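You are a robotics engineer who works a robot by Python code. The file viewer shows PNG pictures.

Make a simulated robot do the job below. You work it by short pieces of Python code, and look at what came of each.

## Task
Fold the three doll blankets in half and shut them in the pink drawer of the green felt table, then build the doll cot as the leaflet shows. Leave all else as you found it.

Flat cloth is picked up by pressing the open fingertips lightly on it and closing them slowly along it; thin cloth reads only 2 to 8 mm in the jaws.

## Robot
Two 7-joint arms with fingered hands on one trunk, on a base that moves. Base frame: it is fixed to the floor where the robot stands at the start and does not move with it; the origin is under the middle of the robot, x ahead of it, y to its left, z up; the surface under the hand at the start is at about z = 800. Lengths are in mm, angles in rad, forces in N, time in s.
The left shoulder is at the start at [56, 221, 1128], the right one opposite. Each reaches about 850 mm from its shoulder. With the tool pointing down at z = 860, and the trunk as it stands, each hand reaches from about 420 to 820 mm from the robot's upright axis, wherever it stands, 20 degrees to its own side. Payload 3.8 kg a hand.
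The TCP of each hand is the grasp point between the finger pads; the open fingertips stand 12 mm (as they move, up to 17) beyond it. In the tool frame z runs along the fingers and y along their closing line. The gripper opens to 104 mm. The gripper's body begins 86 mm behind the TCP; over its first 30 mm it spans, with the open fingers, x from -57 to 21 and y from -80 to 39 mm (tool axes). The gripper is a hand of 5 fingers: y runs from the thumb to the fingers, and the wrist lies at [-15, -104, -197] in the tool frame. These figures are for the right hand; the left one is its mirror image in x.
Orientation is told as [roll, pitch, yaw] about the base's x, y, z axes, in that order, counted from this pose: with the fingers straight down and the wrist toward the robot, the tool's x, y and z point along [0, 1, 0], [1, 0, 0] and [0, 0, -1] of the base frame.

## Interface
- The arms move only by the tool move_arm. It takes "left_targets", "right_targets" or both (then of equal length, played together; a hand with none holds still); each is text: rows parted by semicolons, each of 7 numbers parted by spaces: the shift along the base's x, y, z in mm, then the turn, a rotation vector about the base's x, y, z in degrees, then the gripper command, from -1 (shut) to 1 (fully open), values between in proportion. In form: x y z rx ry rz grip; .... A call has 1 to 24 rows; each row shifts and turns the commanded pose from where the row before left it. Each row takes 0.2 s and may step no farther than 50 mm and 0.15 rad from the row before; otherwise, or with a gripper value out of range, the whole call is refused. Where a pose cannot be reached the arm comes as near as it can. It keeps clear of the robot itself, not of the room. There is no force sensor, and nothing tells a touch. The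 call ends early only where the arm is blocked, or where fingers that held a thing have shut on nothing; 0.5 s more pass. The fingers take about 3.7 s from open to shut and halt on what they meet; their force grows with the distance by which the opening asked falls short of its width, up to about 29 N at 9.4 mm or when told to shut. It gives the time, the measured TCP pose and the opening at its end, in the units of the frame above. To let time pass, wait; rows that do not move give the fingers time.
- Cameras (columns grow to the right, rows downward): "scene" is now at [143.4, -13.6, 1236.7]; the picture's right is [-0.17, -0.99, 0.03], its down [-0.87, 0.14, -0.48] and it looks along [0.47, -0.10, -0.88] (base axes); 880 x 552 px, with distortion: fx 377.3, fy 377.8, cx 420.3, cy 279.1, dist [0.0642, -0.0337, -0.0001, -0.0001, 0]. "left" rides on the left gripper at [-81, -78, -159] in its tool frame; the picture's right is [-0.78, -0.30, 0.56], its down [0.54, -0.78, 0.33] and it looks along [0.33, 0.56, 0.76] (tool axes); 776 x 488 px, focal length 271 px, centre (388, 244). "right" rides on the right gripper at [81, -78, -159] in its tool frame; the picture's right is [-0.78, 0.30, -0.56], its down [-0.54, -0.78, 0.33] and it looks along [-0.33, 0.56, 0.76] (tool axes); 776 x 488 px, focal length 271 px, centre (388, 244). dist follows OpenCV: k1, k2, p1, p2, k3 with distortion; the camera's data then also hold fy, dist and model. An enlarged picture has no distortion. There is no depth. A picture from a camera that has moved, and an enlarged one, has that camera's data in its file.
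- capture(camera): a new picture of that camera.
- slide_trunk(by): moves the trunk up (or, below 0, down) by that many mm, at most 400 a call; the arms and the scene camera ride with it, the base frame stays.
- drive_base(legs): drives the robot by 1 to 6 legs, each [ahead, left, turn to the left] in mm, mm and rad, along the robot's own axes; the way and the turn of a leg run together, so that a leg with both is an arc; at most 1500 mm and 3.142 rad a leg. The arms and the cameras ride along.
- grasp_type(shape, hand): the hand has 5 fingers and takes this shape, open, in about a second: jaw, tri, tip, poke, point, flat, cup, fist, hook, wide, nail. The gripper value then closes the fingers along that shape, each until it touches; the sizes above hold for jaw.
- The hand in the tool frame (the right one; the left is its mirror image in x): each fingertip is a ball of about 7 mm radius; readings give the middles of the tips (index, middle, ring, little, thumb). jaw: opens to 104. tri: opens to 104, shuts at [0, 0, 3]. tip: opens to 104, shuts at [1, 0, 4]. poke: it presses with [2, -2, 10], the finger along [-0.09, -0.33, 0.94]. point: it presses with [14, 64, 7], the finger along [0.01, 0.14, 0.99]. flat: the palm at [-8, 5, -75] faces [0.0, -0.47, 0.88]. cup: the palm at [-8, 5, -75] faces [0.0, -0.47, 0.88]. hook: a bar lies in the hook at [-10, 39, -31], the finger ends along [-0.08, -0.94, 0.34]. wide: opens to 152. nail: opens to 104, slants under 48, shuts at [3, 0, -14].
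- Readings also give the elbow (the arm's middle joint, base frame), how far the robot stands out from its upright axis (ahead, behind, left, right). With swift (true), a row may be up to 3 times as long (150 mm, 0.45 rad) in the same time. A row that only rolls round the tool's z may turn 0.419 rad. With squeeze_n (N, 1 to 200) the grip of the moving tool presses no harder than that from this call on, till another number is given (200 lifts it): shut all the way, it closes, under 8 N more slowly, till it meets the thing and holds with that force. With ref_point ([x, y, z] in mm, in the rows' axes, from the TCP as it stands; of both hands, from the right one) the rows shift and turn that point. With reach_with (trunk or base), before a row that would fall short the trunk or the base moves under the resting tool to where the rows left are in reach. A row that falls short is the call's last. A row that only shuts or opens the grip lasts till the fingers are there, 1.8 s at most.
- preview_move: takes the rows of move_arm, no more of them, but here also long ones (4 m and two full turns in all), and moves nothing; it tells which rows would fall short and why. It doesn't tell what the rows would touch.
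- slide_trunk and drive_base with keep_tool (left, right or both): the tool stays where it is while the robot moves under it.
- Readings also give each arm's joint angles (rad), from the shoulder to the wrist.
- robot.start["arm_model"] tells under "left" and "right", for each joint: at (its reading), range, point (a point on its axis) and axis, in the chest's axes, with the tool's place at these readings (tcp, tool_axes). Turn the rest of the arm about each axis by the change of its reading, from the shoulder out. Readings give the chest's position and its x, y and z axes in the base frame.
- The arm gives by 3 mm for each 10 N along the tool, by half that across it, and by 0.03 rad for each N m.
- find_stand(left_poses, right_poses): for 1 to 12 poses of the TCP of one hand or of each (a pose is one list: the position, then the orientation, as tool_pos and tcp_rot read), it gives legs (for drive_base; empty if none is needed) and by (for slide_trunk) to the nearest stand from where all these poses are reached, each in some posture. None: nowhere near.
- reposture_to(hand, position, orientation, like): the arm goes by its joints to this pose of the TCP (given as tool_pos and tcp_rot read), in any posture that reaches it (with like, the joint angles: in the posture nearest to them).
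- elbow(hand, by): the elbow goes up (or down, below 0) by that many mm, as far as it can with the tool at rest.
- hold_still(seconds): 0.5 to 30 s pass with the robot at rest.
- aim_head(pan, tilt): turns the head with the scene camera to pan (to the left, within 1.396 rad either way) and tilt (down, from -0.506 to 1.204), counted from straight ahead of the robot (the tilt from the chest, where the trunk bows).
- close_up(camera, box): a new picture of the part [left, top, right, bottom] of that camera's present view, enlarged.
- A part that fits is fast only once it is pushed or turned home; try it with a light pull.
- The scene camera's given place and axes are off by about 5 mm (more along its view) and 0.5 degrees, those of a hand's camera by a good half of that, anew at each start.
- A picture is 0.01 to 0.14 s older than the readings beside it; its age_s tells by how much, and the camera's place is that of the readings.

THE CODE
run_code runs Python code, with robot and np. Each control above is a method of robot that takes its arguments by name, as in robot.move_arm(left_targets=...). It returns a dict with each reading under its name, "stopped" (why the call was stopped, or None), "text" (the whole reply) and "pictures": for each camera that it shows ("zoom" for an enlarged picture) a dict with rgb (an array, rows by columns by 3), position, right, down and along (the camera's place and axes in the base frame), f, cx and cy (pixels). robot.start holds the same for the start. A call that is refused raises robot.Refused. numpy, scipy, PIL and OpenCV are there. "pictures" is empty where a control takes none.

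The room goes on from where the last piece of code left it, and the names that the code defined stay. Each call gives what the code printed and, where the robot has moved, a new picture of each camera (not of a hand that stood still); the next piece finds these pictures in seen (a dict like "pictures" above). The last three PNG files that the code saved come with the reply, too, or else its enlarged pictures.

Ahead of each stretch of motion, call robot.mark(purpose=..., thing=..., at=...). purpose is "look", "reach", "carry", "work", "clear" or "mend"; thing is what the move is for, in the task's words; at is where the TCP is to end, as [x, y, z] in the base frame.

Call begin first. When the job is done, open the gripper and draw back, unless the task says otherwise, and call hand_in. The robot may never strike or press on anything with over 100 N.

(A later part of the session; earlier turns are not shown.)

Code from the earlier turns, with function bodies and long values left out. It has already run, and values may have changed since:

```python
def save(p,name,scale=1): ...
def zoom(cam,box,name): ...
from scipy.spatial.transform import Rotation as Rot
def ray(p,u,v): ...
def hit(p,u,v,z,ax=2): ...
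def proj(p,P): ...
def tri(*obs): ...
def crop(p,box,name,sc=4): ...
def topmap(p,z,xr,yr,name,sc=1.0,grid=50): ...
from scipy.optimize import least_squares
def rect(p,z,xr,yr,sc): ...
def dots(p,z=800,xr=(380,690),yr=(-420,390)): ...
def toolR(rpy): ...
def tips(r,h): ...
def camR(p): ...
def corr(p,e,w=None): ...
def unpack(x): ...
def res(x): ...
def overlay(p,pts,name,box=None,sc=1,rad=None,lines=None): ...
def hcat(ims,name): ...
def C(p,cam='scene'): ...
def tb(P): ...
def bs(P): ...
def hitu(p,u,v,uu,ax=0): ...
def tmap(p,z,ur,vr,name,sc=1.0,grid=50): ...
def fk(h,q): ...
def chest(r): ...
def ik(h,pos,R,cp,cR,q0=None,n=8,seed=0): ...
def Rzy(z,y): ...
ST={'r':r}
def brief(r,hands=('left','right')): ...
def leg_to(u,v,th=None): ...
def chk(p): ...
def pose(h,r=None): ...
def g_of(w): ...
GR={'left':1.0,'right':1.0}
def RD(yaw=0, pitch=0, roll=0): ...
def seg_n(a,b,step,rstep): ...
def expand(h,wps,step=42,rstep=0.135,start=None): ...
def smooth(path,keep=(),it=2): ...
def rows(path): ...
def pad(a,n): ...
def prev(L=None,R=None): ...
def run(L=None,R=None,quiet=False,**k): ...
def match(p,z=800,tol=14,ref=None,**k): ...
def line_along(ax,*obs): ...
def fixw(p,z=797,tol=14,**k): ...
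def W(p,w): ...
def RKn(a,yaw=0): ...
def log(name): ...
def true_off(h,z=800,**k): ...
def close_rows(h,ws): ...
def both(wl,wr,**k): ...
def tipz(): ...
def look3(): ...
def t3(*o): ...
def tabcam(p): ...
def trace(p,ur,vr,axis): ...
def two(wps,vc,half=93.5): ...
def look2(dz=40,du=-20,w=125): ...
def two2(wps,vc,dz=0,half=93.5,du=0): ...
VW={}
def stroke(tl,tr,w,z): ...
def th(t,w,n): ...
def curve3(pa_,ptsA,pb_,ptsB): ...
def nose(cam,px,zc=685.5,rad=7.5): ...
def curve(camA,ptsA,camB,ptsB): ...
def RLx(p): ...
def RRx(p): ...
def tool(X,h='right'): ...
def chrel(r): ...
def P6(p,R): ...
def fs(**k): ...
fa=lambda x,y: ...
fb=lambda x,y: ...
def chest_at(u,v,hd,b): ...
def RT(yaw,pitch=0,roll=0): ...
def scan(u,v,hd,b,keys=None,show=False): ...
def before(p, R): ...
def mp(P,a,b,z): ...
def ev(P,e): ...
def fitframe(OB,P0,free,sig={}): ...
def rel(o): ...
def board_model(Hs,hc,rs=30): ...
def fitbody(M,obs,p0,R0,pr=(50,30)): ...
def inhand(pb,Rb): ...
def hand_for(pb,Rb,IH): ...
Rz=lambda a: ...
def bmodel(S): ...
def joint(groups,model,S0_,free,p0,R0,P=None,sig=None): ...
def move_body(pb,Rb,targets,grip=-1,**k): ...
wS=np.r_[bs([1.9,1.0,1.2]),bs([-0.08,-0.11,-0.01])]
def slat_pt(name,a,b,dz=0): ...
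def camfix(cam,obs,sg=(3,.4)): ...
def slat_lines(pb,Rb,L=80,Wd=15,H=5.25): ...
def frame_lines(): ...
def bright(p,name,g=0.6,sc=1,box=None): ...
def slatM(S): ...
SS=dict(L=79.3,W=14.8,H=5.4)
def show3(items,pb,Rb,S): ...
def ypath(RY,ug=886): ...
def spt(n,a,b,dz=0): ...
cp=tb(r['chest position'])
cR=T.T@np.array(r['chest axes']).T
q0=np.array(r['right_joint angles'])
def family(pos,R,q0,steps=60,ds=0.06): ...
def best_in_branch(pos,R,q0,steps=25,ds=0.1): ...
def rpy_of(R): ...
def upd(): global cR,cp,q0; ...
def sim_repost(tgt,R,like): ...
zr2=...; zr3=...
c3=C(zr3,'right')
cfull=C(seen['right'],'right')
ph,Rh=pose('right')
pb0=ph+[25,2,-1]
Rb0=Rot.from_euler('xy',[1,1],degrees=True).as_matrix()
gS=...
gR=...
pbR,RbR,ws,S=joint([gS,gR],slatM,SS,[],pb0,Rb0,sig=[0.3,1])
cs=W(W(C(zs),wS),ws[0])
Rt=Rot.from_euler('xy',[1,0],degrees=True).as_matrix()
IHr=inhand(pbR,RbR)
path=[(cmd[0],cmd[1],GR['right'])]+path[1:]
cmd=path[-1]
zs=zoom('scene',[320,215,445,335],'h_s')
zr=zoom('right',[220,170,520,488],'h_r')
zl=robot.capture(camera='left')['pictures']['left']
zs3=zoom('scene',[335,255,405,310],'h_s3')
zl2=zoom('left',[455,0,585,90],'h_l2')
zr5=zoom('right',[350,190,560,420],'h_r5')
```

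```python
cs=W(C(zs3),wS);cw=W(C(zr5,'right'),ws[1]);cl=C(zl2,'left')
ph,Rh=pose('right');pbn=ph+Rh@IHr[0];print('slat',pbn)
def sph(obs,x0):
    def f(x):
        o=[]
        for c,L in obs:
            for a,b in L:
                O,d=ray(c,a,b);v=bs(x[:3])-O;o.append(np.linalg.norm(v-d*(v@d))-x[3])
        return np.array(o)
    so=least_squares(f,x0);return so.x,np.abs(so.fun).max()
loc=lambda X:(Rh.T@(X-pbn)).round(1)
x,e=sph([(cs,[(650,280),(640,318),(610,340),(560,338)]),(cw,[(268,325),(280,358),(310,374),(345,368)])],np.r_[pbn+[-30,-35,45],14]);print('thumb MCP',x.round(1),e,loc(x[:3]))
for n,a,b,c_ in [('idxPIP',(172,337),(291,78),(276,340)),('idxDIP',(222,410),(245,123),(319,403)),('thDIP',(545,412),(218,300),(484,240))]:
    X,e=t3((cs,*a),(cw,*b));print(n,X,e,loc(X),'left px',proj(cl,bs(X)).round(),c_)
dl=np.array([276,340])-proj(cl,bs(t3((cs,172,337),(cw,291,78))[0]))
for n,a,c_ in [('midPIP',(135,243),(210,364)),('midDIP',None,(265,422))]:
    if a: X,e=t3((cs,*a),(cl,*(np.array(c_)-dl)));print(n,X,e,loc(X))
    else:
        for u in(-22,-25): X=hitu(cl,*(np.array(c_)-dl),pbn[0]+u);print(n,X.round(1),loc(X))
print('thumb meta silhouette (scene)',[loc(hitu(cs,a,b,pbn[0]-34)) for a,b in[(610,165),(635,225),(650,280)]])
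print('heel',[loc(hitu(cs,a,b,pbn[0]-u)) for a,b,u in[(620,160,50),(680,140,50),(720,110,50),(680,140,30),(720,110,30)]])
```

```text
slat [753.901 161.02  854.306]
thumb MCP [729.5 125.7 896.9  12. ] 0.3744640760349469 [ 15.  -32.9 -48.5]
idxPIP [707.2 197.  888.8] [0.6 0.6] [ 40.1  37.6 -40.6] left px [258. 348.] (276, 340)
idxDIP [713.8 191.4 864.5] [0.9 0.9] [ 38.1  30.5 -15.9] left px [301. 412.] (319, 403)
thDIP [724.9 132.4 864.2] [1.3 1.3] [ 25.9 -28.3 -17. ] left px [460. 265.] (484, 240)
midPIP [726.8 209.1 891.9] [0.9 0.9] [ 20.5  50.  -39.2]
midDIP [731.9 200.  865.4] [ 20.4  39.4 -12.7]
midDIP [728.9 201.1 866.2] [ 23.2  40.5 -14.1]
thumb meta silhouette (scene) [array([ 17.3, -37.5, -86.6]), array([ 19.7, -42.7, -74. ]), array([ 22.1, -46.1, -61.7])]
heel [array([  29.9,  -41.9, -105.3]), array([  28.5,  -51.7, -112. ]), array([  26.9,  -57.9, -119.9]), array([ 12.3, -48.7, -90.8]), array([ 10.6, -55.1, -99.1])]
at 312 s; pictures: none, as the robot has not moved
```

```python
robot.mark(purpose='clear',thing='green slat',at=list(bs([729,158,900])))
g=g_of(35);p0=cmd[0]
RB=RD(89.7,-2,-10)
path=expand('right',[(None,None,g,1),(p0+[0,0,14],cmd[1],g,1),(p0+[0,0,48],cmd[1],g,1)],start=cmd[:2])
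r=run(R=path); cmd=path[-1]
zs=zoom('scene',[320,235,445,335],'h_s')
zr=zoom('right',[220,150,520,468],'h_r')
bright(zs,'h_s.png',0.8);bright(zr,'h_r.png',0.7)
g=g_of(42)
wps=[((730,148,955),RD(90,-2,-11),g),((742,70,990),RD(90,-2,-10),g),((780,-55,970),RB,g),((830,-125,915),RB,g),((880,-146,842),RB,g)]
path=smooth(expand('right',wps,start=cmd[:2]),it=1)
full=path+expand('right',[((884,-146,815),RB,g,1)],start=path[-1][:2])[1:]
for p in path: print(p[0].round())
q=prev(R=full)
```

```text
t 313.9 stopped None base [130.4, -34.2, 0.763] tb [133.4 -19.7]
right uvz [728.2 158.2 904.1] rot [-0.192, -0.065, 1.45] w 36.0 q [-0.752, 2.201, 0.159, 1.768, -0.353, 0.091, 1.951] elb [ 599. -177. 1316.]
  err right [-0.9 -0.5  0.2] [ 0.1 -0.  -0.2]
[729. 159. 904.]
[730. 153. 929.]
[731. 143. 952.]
[734. 122. 967.]
[738.  96. 978.]
[743.  69. 986.]
[752.  39. 985.]
[761.   8. 980.]
[770. -24. 975.]
[782. -53. 967.]
[797. -78. 952.]
[ 813. -102.  933.]
[ 830. -121.  914.]
[ 847. -132.  891.]
[ 863. -139.  866.]
[ 880. -146.  842.]
every row is in reach
right fingertips at the last pose, as now bent (base frame): [[857.0, -217.0, 811.0], [875.0, -218.0, 815.0], [876.0, -253.0, 874.0], [887.0, -255.0, 883.0], [860.0, -267.0, 811.0]]
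at 314 s; pictures: scene, right, h_s.png, h_r.png
```

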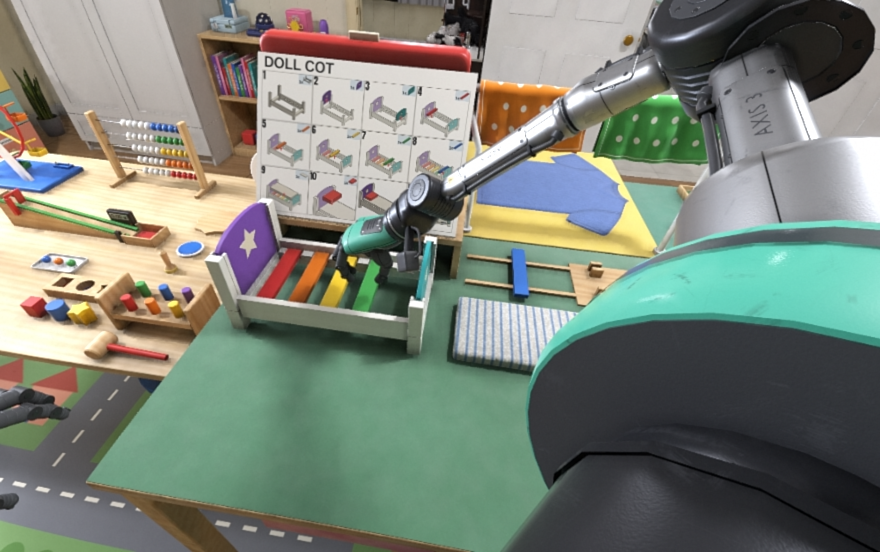

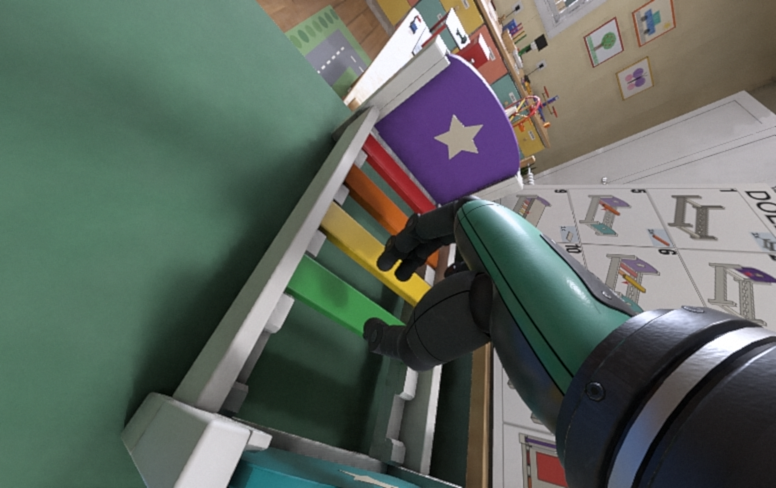

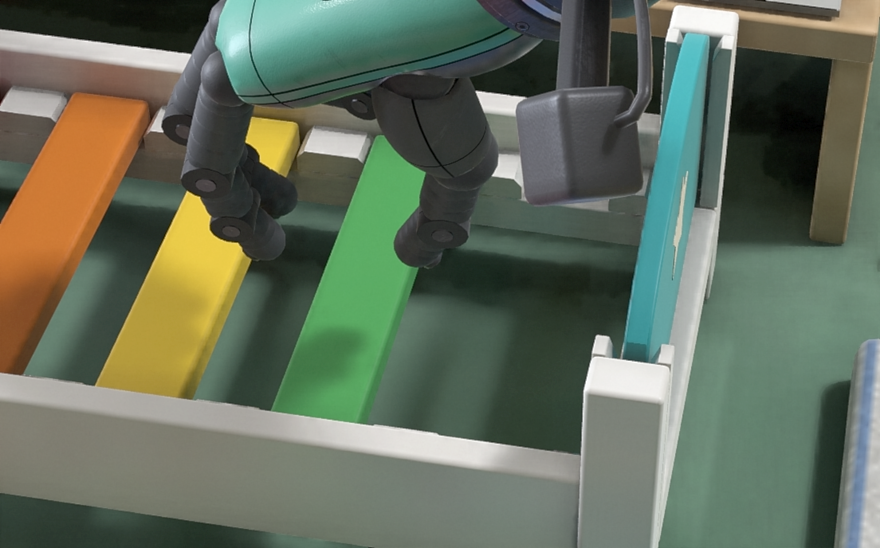

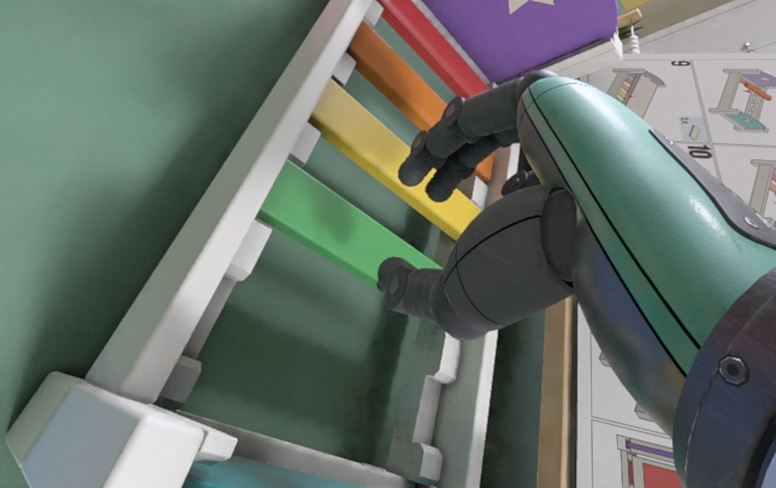

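```python
robot.mark(purpose='reach',thing='blue slat',at=list(bs([884,-146,815])))
r=run(R=path[:12]); cmd=path[11]; upd()
print(best_in_branch((884,-146,815),RB,q0))
qt=sim_repost((881,-146,843),RB,[0.46,1.42,-0.85,0.95,-0.6,0.95,1.35])
P=np.array([cp+cR@fk('right',q0+(qt-q0)*t)[0] for t in np.linspace(0,1,11)])
if P[:,2].min()>840 and P[:,1].max()<-95:
    r=robot.reposture_to(hand='right',position=[float(x) for x in bs([881,-146,843])],orientation=[float(x) for x in rpy_of(RB)],like=[float(x) for x in qt]); brief(r,['right'])
zs=zoom('scene',[480,220,580,310],'h_s')
zr=zoom('right',[250,170,520,440],'h_r')
bright(zs,'h_s.png',0.7);bright(zr,'h_r.png',0.7)
```

```text
t 317.3 stopped None base [130.4, -34.2, 0.763] tb [133.4 -19.7]
right uvz [ 812.9 -101.9  933.4] rot [-0.175, -0.031, 1.457] w 42.0 q [0.398, 1.916, -0.963, 1.56, -0.311, 0.674, 1.435] elb [ 535. -329. 1296.]
  err right [-0.4 -0.3  0.1] [-0.2 -0.   0.1]
(array([ 0.11,  1.07,  0.17,  0.83, -1.38,  1.19,  1.47]), np.float64(0.8), np.float64(0.0))
(881, -146, 843) [ 0.41  1.48 -0.86  0.95 -0.51  0.92  1.31] 0.0 [[812.0, -102.0, 933.0], [831.0, -107.0, 923.0], [847.0, -113.0, 911.0], [860.0, -120.0, 897.0], [870.0, -128.0, 881.0], [877.0, -137.0, 863.0], [881.0, -146.0, 843.0]]
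t 318.9 stopped None base [130.4, -34.2, 0.763] tb [133.4 -19.7]
right uvz [ 881.  -145.7  843.5] rot [-0.176, -0.035, 1.461] w 42.0 q [0.374, 1.478, -0.82, 0.949, -0.52, 0.923, 1.312] elb [ 567. -301. 1179.]
at 319 s; pictures: scene, right, h_s.png, h_r.png
```

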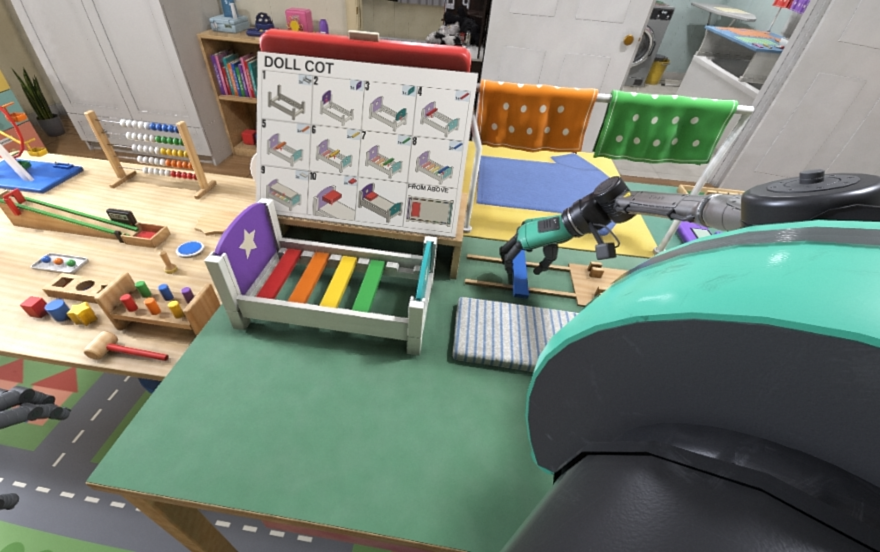

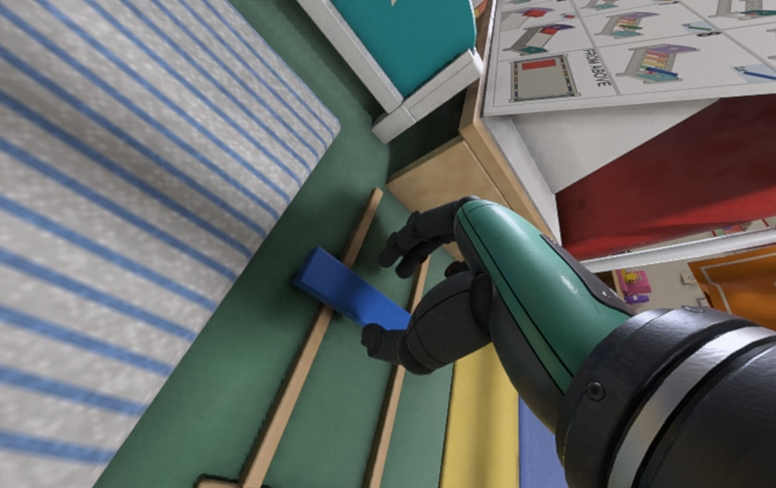

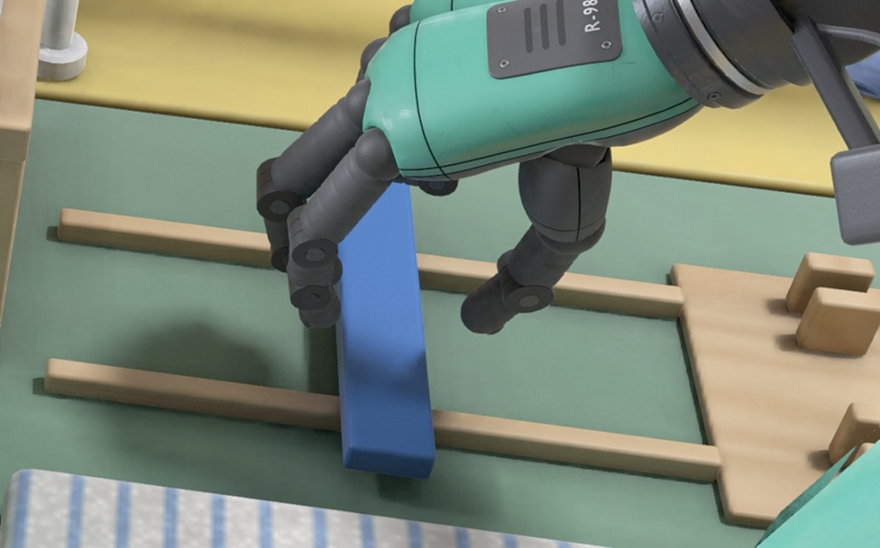

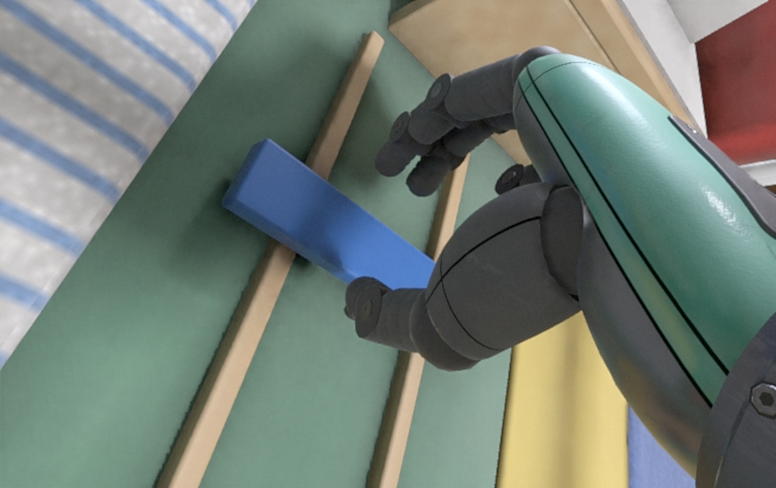

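```python
gp=np.array([883.5,-145.8,815.3]);g=g_of(42)
path=expand('right',[((883,-145.8,828),RB,g,1),((883.5,-145.8,819),RB,g,1),(gp,RB,g,1)])
q=prev(R=path)
if 'every row is in reach' in q['text']:
    r=run(R=path); cmd=path[-1]
    if np.linalg.norm(pose('right')[0]-gp)<2:
        path=expand('right',[(gp,RB,g_of(15),1)],start=cmd[:2]); r=run(R=path,squeeze_n=8); print(r['right_fingertips'])
    zs=zoom('scene',[485,235,565,305],'h_s')
    zr=zoom('right',[280,190,500,400],'h_r')
    bright(zs,'h_s.png',0.7);bright(zr,'h_r.png',0.7)
```

```text
every row is in reach
right fingertips at the last pose, as now bent (base frame): [[858.0, -213.0, 810.0], [875.0, -215.0, 814.0], [876.0, -253.0, 874.0], [886.0, -255.0, 882.0], [859.0, -271.0, 811.0]]
t 319.8 stopped None base [130.4, -34.2, 0.763] tb [133.4 -19.7]
right uvz [ 883.9 -145.7  815.2] rot [-0.173, -0.035, 1.45] w 42.0 q [0.407, 1.379, -0.817, 0.841, -0.572, 0.942, 1.288] elb [ 569. -288. 1153.]
  err right [ 0.4  0.1 -0.1] [ 0.   0.1 -0.3]
t 321.1 stopped None base [130.4, -34.2, 0.763] tb [133.4 -19.7]
right uvz [ 883.8 -145.9  815.2] rot [-0.173, -0.035, 1.45] w 25.9 q [0.407, 1.381, -0.817, 0.843, -0.572, 0.941, 1.29] elb [ 569. -288. 1153.]
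  err right [ 0.3 -0.1 -0.1] [ 0.   0.1 -0.3]
[[9.3, 19.0, 4.3], [-8.3, 20.0, 2.8], [-25.2, -7.1, -60.9], [-35.6, -8.5, -66.4], [-0.8, -20.6, 2.7]]
at 321 s; pictures: scene, right, h_s.png, h_r.png
```

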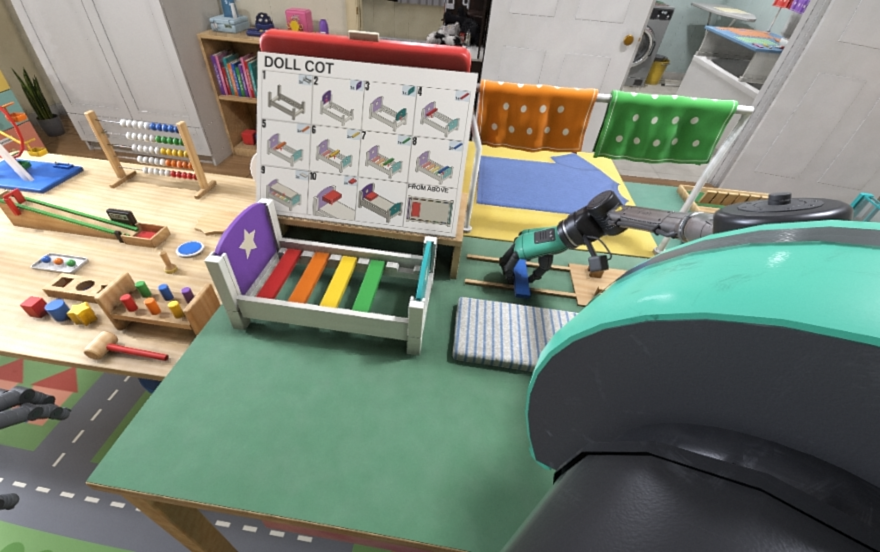

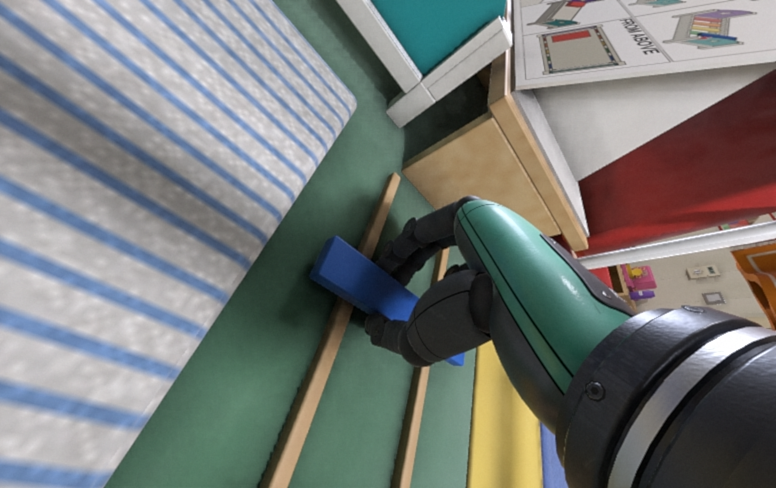

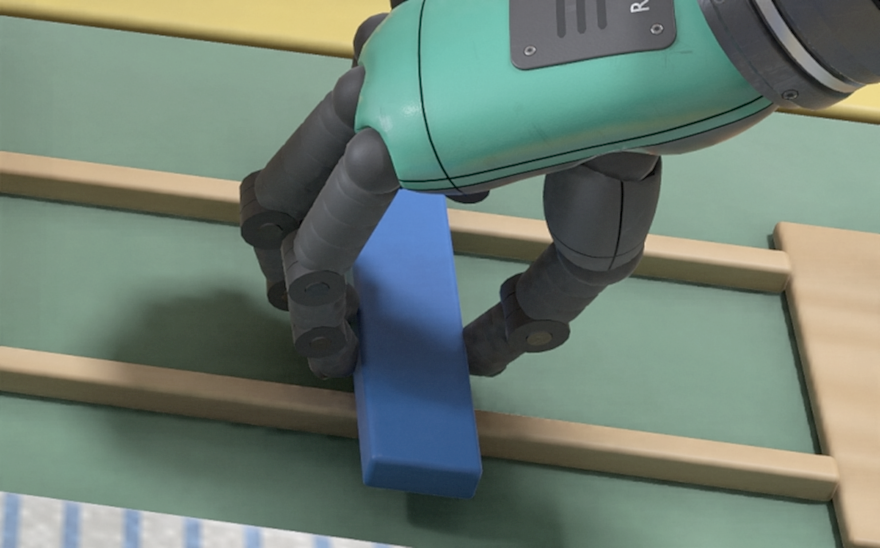

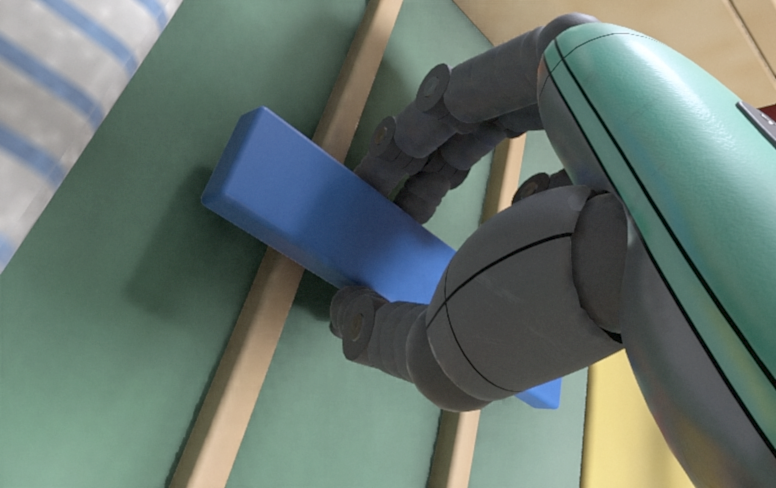

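```python
robot.mark(purpose='carry',thing='blue slat',at=list(bs([728,100,862])))
g=GR['right']; RP=RD(89.7,11,-11)
wps=[(gp+[0,0,11],RB,g,1),(gp+[-4,0,35],RB,g,1),((800,-125,925),RD(89.7,1,-10),g),((735,-60,982),RD(89.7,5,-11),g),((728,55,992),RD(89.7,9,-11),g),((728,118,968),RP,g),((728,108,895),RP,g)]
path=smooth(expand('right',wps,start=cmd[:2]),keep=(1,2),it=1)
for p in path: print(p[0].round())
q=prev(R=path)
if 'every row is in reach' in q['text']:
    r=run(R=path); cmd=path[-1]
    zs=zoom('scene',[335,230,455,340],'h_s')
    zr2=zoom('right',[210,190,390,380],'h_r2')
    zr3=zoom('right',[365,315,495,455],'h_r3')
    bright(zs,'h_s.png',0.8);bright(zr2,'h_r2.png',0.8);bright(zr3,'h_r3.png',0.8)
```

```text
[ 884. -146.  815.]
[ 884. -146.  826.]
[ 880. -146.  850.]
[ 853. -139.  875.]
[ 826. -132.  900.]
[ 801. -121.  924.]
[ 778. -103.  944.]
[757. -82. 963.]
[740. -56. 978.]
[733. -22. 985.]
[730.  17. 989.]
[729.  53. 988.]
[728.  86. 980.]
[728. 109. 962.]
[728. 113. 932.]
[728. 108. 895.]
every row is in reach
right fingertips at the last pose, as now bent (base frame): [[729.0, 46.0, 885.0], [746.0, 46.0, 889.0], [749.0, 31.0, 959.0], [759.0, 30.0, 966.0], [733.0, 6.0, 896.0]]
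t 324.7 stopped None base [130.5, -34.2, 0.763] tb [133.5 -19.7]
right uvz [727.9 108.1 894. ] rot [-0.189, 0.187, 1.449] w 24.8 q [-0.684, 2.423, -0.03, 1.782, -0.417, 0.18, 2.145] elb [ 583. -133. 1357.]
  err right [-0.1  0.1 -1. ] [ 0.3  0.2 -0.4]
at 325 s; pictures: scene, right, h_s.png, h_r2.png, h_r3.png
```

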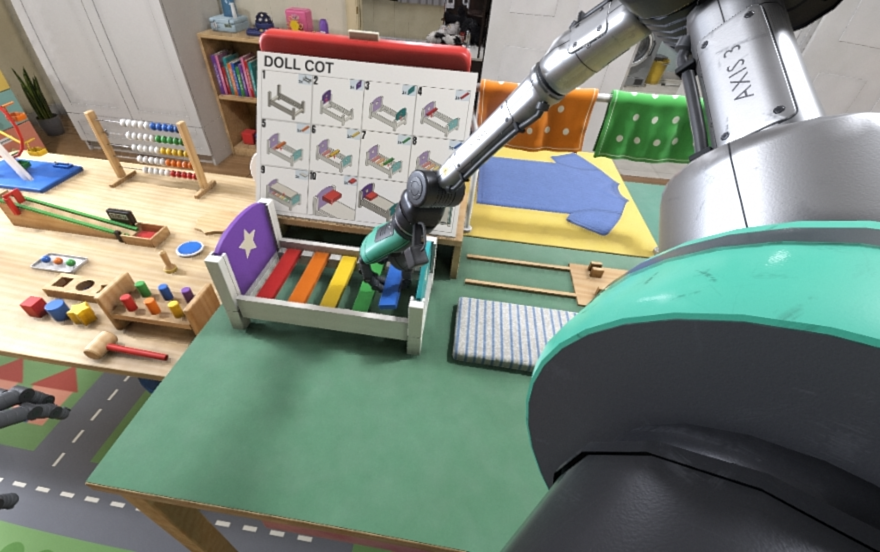

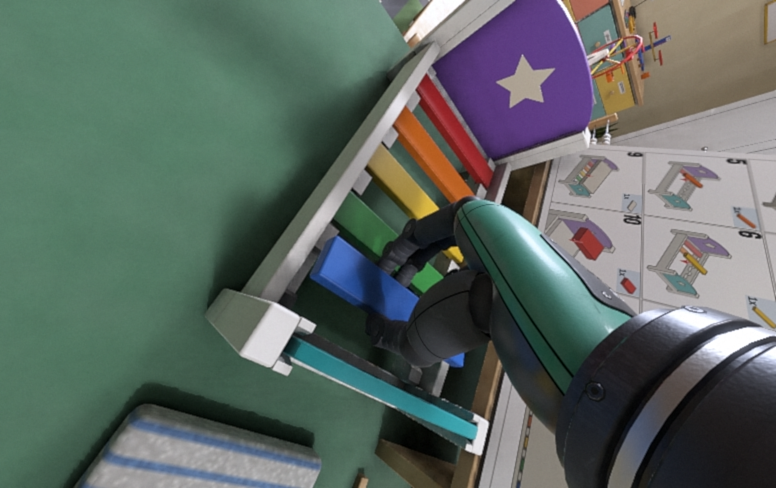

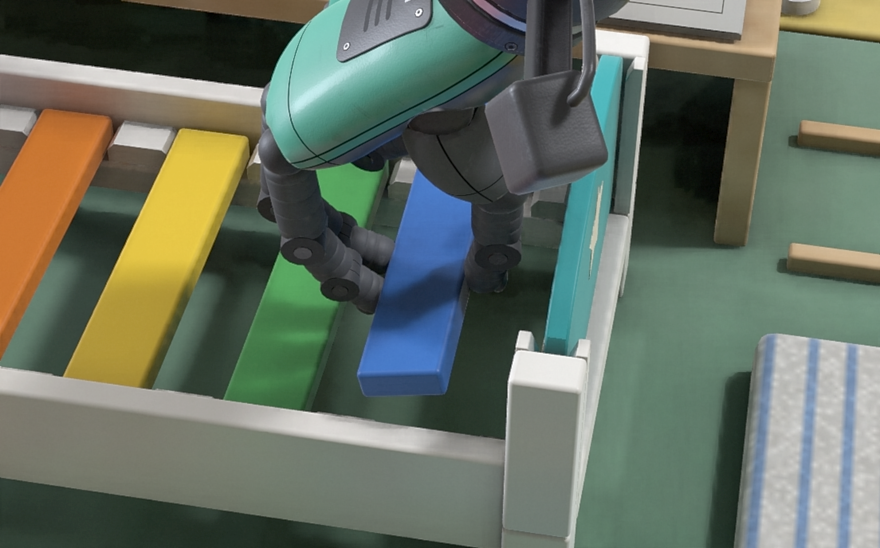

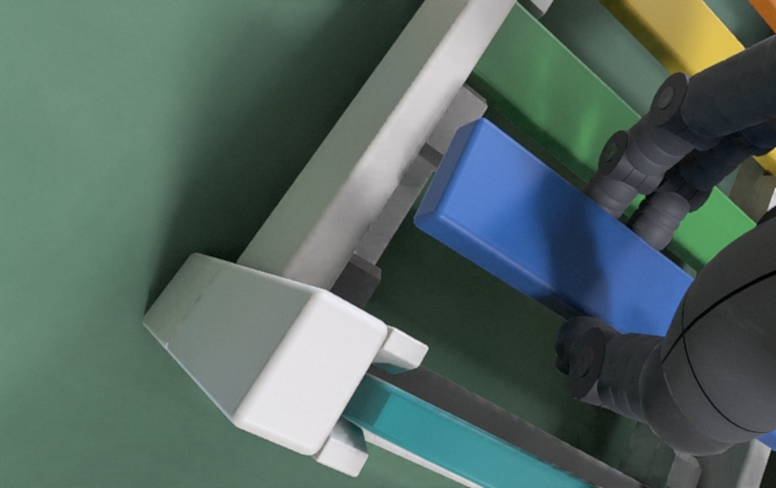

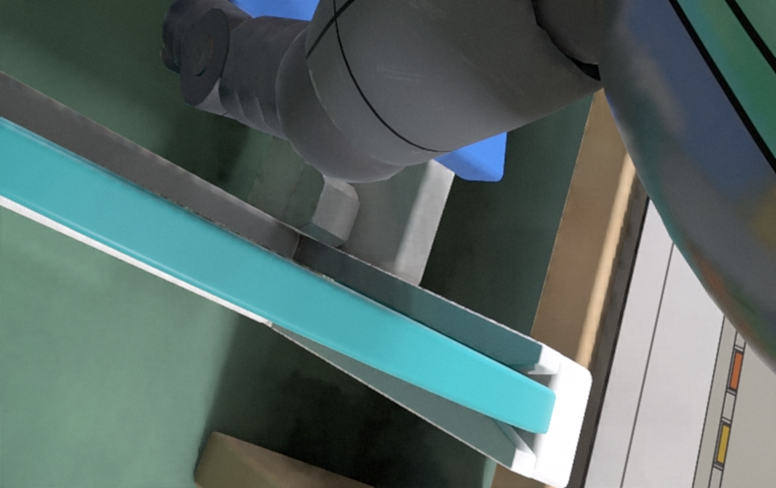

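```python
c3=C(zr3,'right')
ph,Rh=pose('right');pb0=ph+[25,2,-2];Rb0=Rot.from_euler('xy',[-13,1],degrees=True).as_matrix()
gS=[(W(C(zs),wS),[('-Do,-Lh+pw,zf',508,381),('-Do,-Lh-pw,zf',584,391),('Do,-Lh-pw,zf',649,35),('68,30-10.25,58.1',160,150)],[('nlt',358,375),('nlb',362,398),('nrt',441,372),('nrb',446,394)])]
gR=[(C(zr2,'right'),[('-Do,-Lh+pw,zf',318,289),('-Do,-Lh-pw,zf',229,422),('-Dc,-Lh+pw,zf',429,347),('-Dc,-Lh-pw,zf',357,478),('-Do,-Lh+pw,0',192,251),('-Do,-Lh-pw,0',141,322),('-65,-90+10.25,58.1',487,101)],[('nlt',483,117),('nlb',457,127),('nrb',412,222),('nrt',436,215)]),
    (c3,[('Do,-Lh+pw,zf',594,372),('Dc,-Lh+pw,zf',542,345),('Dc,-Lh-pw,zf',512,468)],[('frt',503,182),('frb',466,179)])]
pbR,RbR,ws,S=joint([gS,gR],slatM,SS,[],pb0,Rb0,sig=[0.3,1])
show3([(W(c3,ws[1]),1),(W(C(zr2,'right'),ws[1]),1),(W(W(C(zs),wS),ws[0]),1)],pbR,RbR,S)
cw=W(c3,ws[1]);cs=W(W(C(zs),wS),ws[0]);cw2=W(C(zr2,'right'),ws[1])
print('footboard inner top edge',tb(hit(cw,120,168,940)).round(1),tb(hit(cw,330,283,935)).round(1), 'cam',tb(cw['position']).round(1))
x,e=sph([(cw,[(276,100),(290,140),(325,172),(370,183),(400,172)]),(cs,[(480,207),(505,203)])],np.r_[pbR+[-25,-25,48],12]);print('thumb MCP',x.round(1),e,(x[:3]-pbR).round(1))
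print('idxDIP',t3((cs,341,290),(cw2,612,150))[0]-pbR,'thDIP',t3((cs,497,258),(cw2,584,362))[0]-pbR)
tp=tips(ST['r'],'right');print(tb(tp[0]).round(1),tb(tp[1]).round(1),tb(tp[4]).round(1))
```

```text
fr [1.9 4.1 1.4 1.4] body [1.4 2.3 0.9 1.1]
  fr [0.6 2.7 4.  4.6 0.2 2.4 4.9] body [2.8 1.8 2.3 1.2]
  fr [1.1 1.9 2.5] body [0.5 0.8]
  cam [ 0.7 -0.1 -0.4] [-0.05  0.01 -0.09]
  cam [0.7 1.5 0.2] [ 0.18 -0.07  0.15]
pose [754.1 109.3 892.4] [-13.01   0.29   1.2 ] {}
footboard inner top edge [695.3  60.8 940. ] [746.1  59.8 935. ] cam [ 615.4   60.  1047.2]
thumb MCP [ 613.6   71.3 1047.1   11.4] 0.0018624404291553986 [-140.5  -38.   154.7]
idxDIP [-43.949  27.72    6.979] thDIP [-37.949 -27.28   26.779]
[719.8 125.8 884.6] [737.2 127.8 888.2] [728.7  86.2 895.1]
at 325 s; pictures: o1.png, o2.png, o3.png
```

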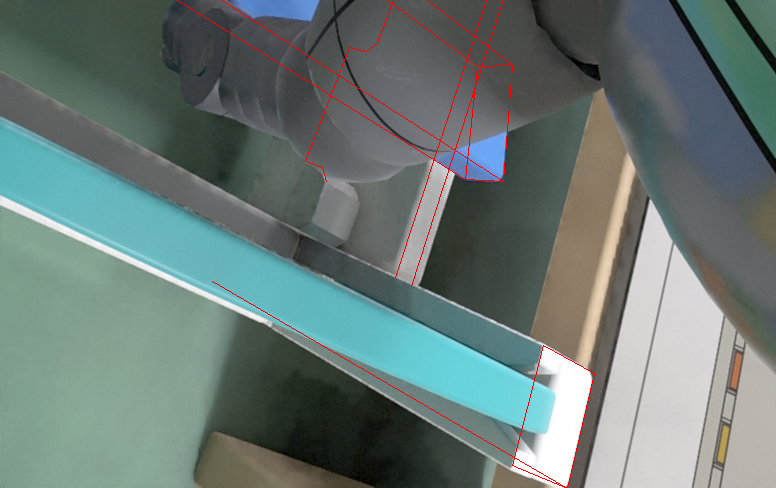

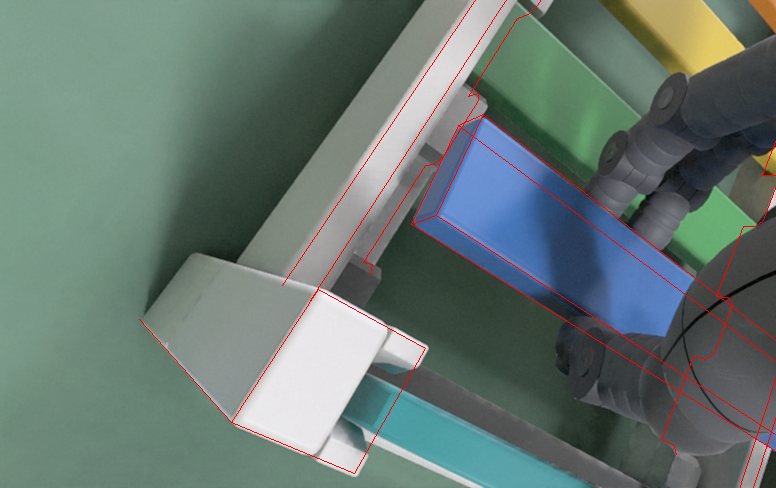

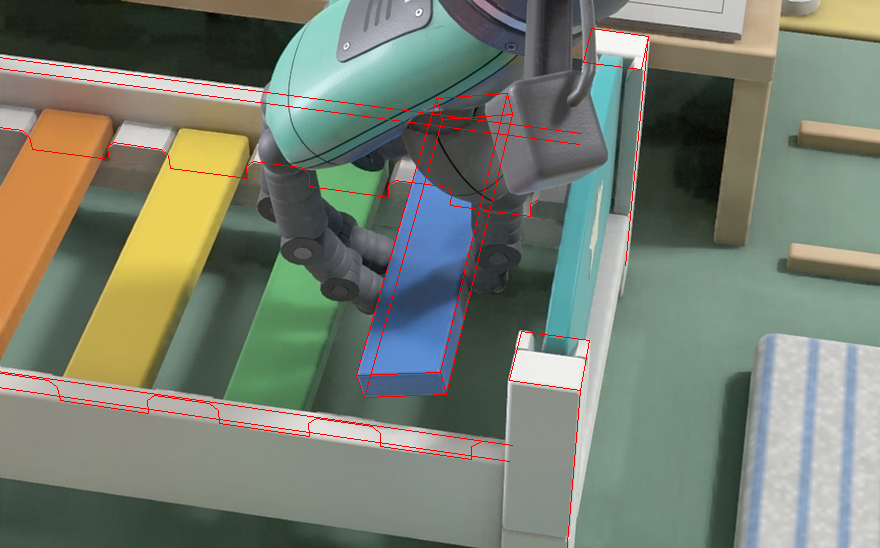

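```python
Rt=Rot.from_euler('xy',[-10.5,0],degrees=True).as_matrix()
path=move_body(pbR,RbR,[((753.8,103,887),Rt,1),((753.8,101.8,876),Rt,1),((753.8,101.8,867),Rt,1),((753.8,101.8,861),Rt,1),((753.8,101.8,857.8),Rt,1)],grip=GR['right'])
IHr=inhand(pbR,RbR)
path=[(cmd[0],cmd[1],GR['right'])]+path[1:]
for p in path: print(p[0].round(1))
r=run(R=path); cmd=path[-1]
zs=zoom('scene',[335,240,455,340],'h_s')
zr=zoom('right',[230,170,520,468],'h_r')
bright(zs,'h_s.png',0.8);bright(zr,'h_r.png',0.7)
```

```text
[728. 108. 895.]
[727.6 102.3 888.4]
[727.6 101.1 877.4]
[727.6 101.1 868.4]
[727.6 101.1 862.4]
[727.6 101.1 859.2]
t 326.1 stopped None base [130.4, -34.2, 0.763] tb [133.4 -19.7]
right uvz [728.2 101.3 859. ] rot [-0.196, 0.141, 1.424] w 24.8 q [-0.78, 2.34, 0.009, 1.77, -0.431, 0.08, 2.101] elb [ 595. -144. 1330.]
  err right [ 0.6  0.2 -0.2] [ 0.1 -0.2 -0.2]
at 326 s; pictures: scene, right, h_s.png, h_r.png
```

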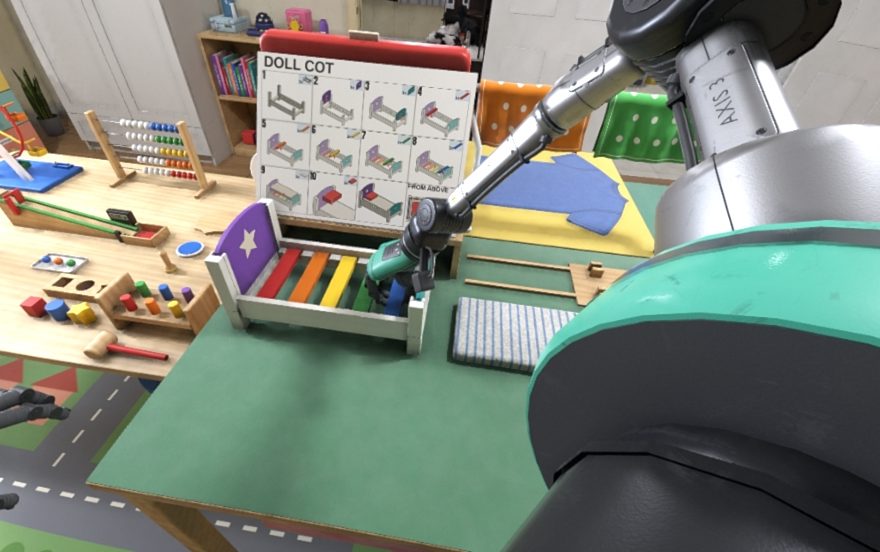

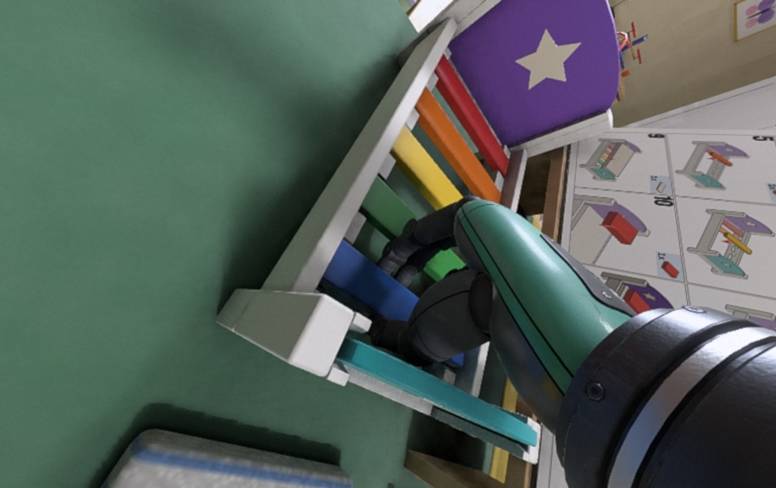

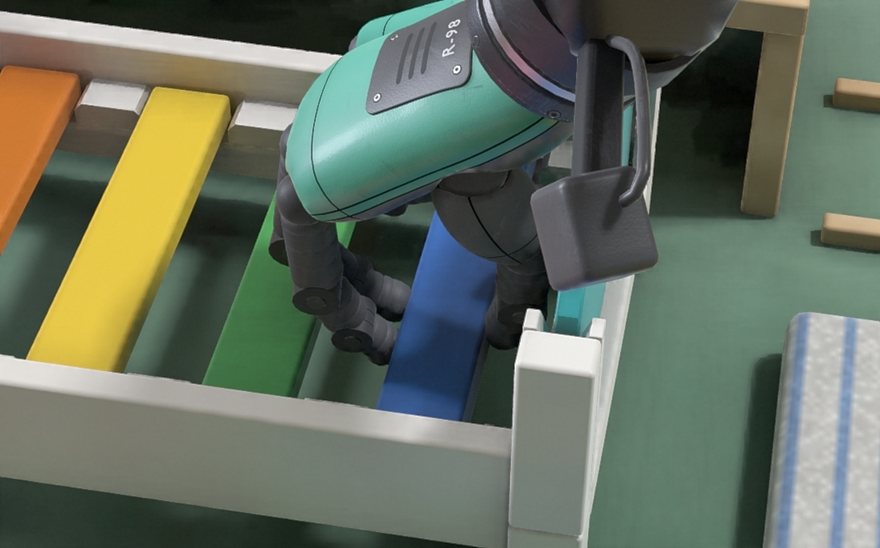

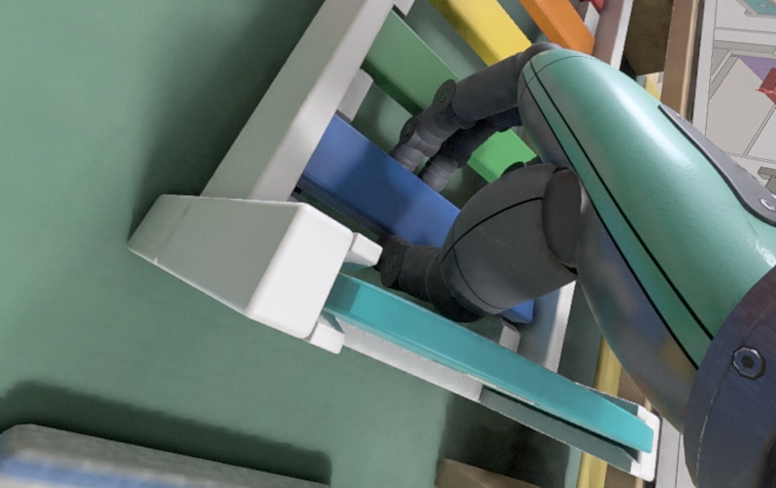

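```python
robot.mark(purpose='clear',thing='blue slat',at=list(bs([728,108,900])))
g=g_of(32.5);p0=cmd[0]
path=expand('right',[(None,None,g,1),(p0+[0,0.5,12],cmd[1],g,1),(p0+[0,6,42],cmd[1],g,1)],start=cmd[:2])
r=run(R=path); cmd=path[-1]
zs=zoom('scene',[335,240,455,340],'h_s')
zr=zoom('right',[200,120,520,468],'h_r')
zm=zoom('scene',[440,280,600,385],'h_m')
bright(zs,'h_s.png',0.8);bright(zr,'h_r.png',0.7);save(zm,'h_m.png')
```

```text
t 327.8 stopped None base [130.4, -34.1, 0.763] tb [133.3 -19.6]
right uvz [727.3 106.9 900.6] rot [-0.196, 0.14, 1.424] w 31.8 q [-0.641, 2.388, -0.052, 1.819, -0.396, 0.14, 2.119] elb [ 581. -146. 1360.]
  err right [-0.3 -0.2 -0.6] [ 0.2 -0.2 -0.2]
at 328 s; pictures: scene, right, h_s.png, h_r.png, h_m.png
```

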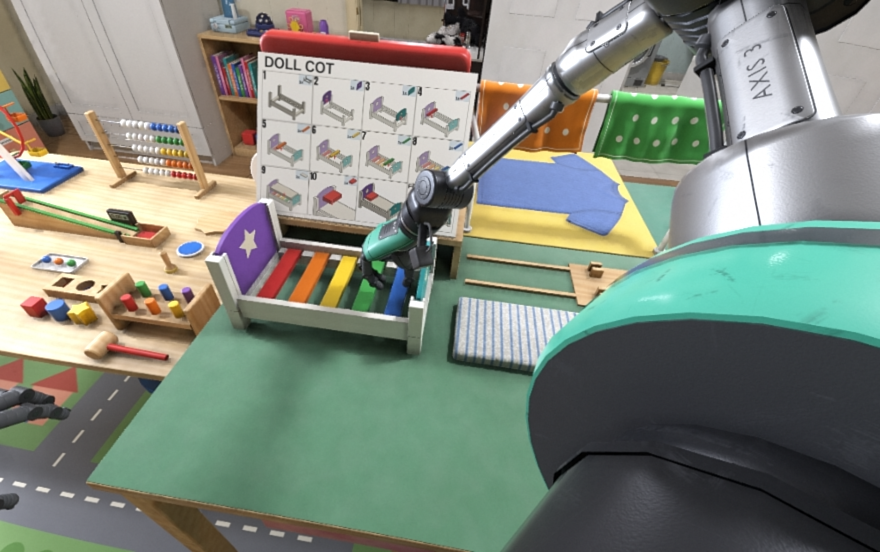

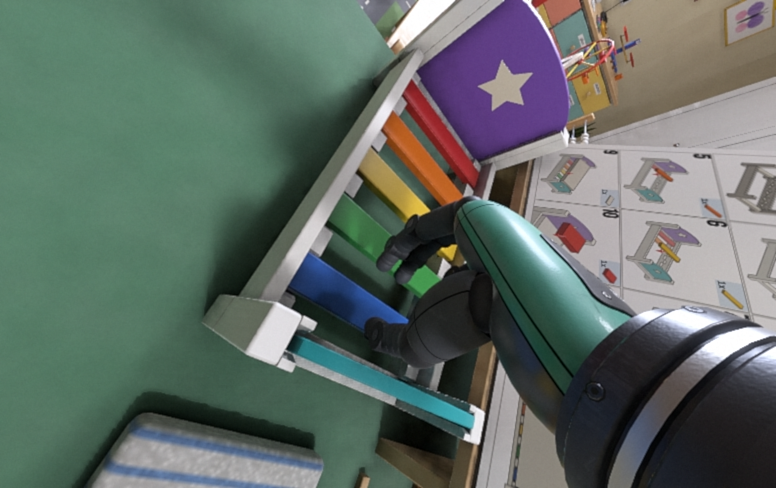

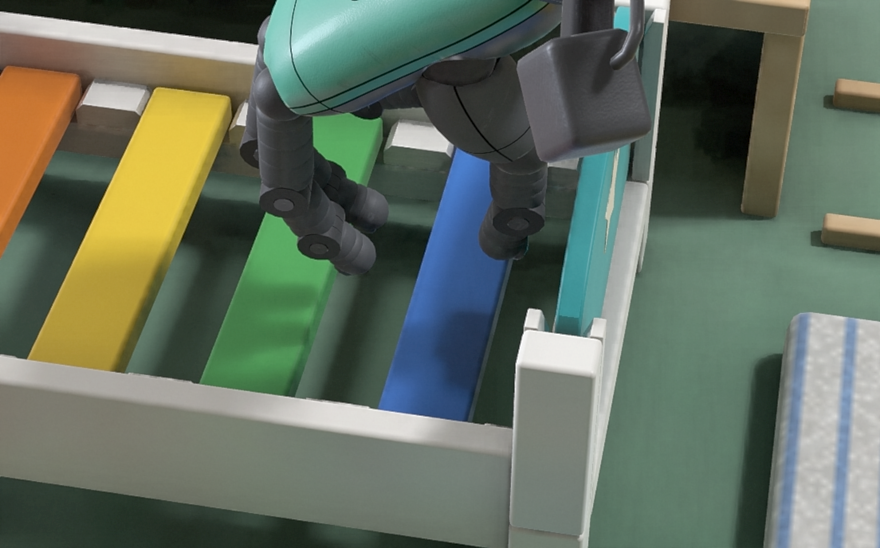

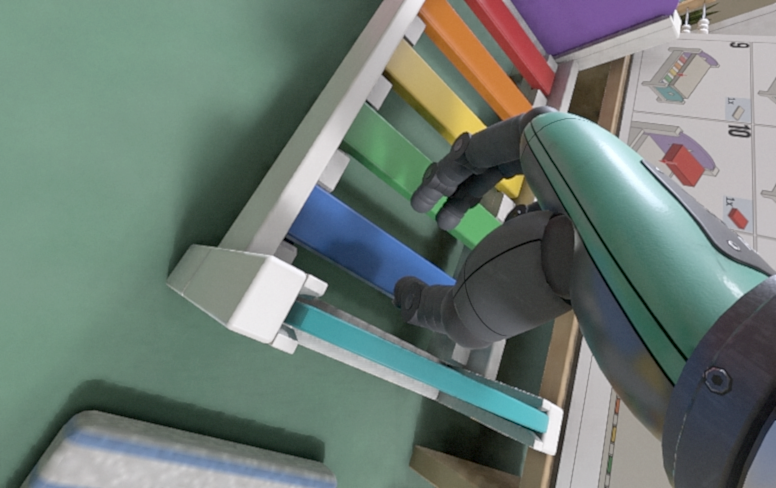

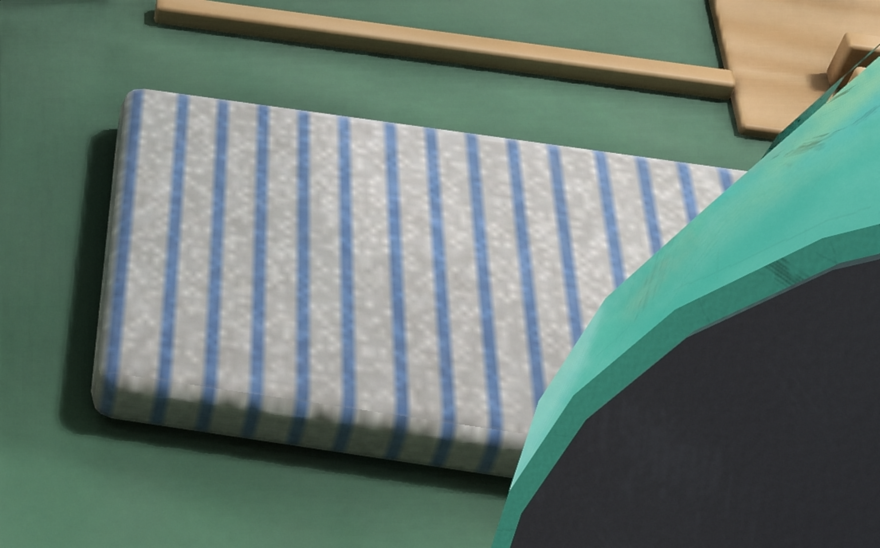

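```python
VW['Mz']=zm; VW['Mr']=seen['right']
for k in ['M1','P1','P2','P3','R1b','Yparts','Yparts2']:
    print(k,VW[k]['rgb'].shape,tb(VW[k]['position']).round(),VW[k]['f'])
save(VW['M1'],'o1.png');save(VW['P3'],'o2.png');save(VW['P2'],'o3.png')
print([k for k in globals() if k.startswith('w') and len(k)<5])
```

```text
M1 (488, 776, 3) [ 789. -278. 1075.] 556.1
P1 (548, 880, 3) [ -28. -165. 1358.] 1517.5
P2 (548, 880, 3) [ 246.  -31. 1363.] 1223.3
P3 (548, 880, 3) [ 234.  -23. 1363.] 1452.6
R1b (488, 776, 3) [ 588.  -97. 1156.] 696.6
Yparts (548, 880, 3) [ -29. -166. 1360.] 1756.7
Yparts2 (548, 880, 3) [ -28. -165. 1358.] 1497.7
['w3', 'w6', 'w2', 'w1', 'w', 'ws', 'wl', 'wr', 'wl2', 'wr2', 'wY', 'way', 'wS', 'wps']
at 328 s; pictures: o1.png, o2.png, o3.png
```

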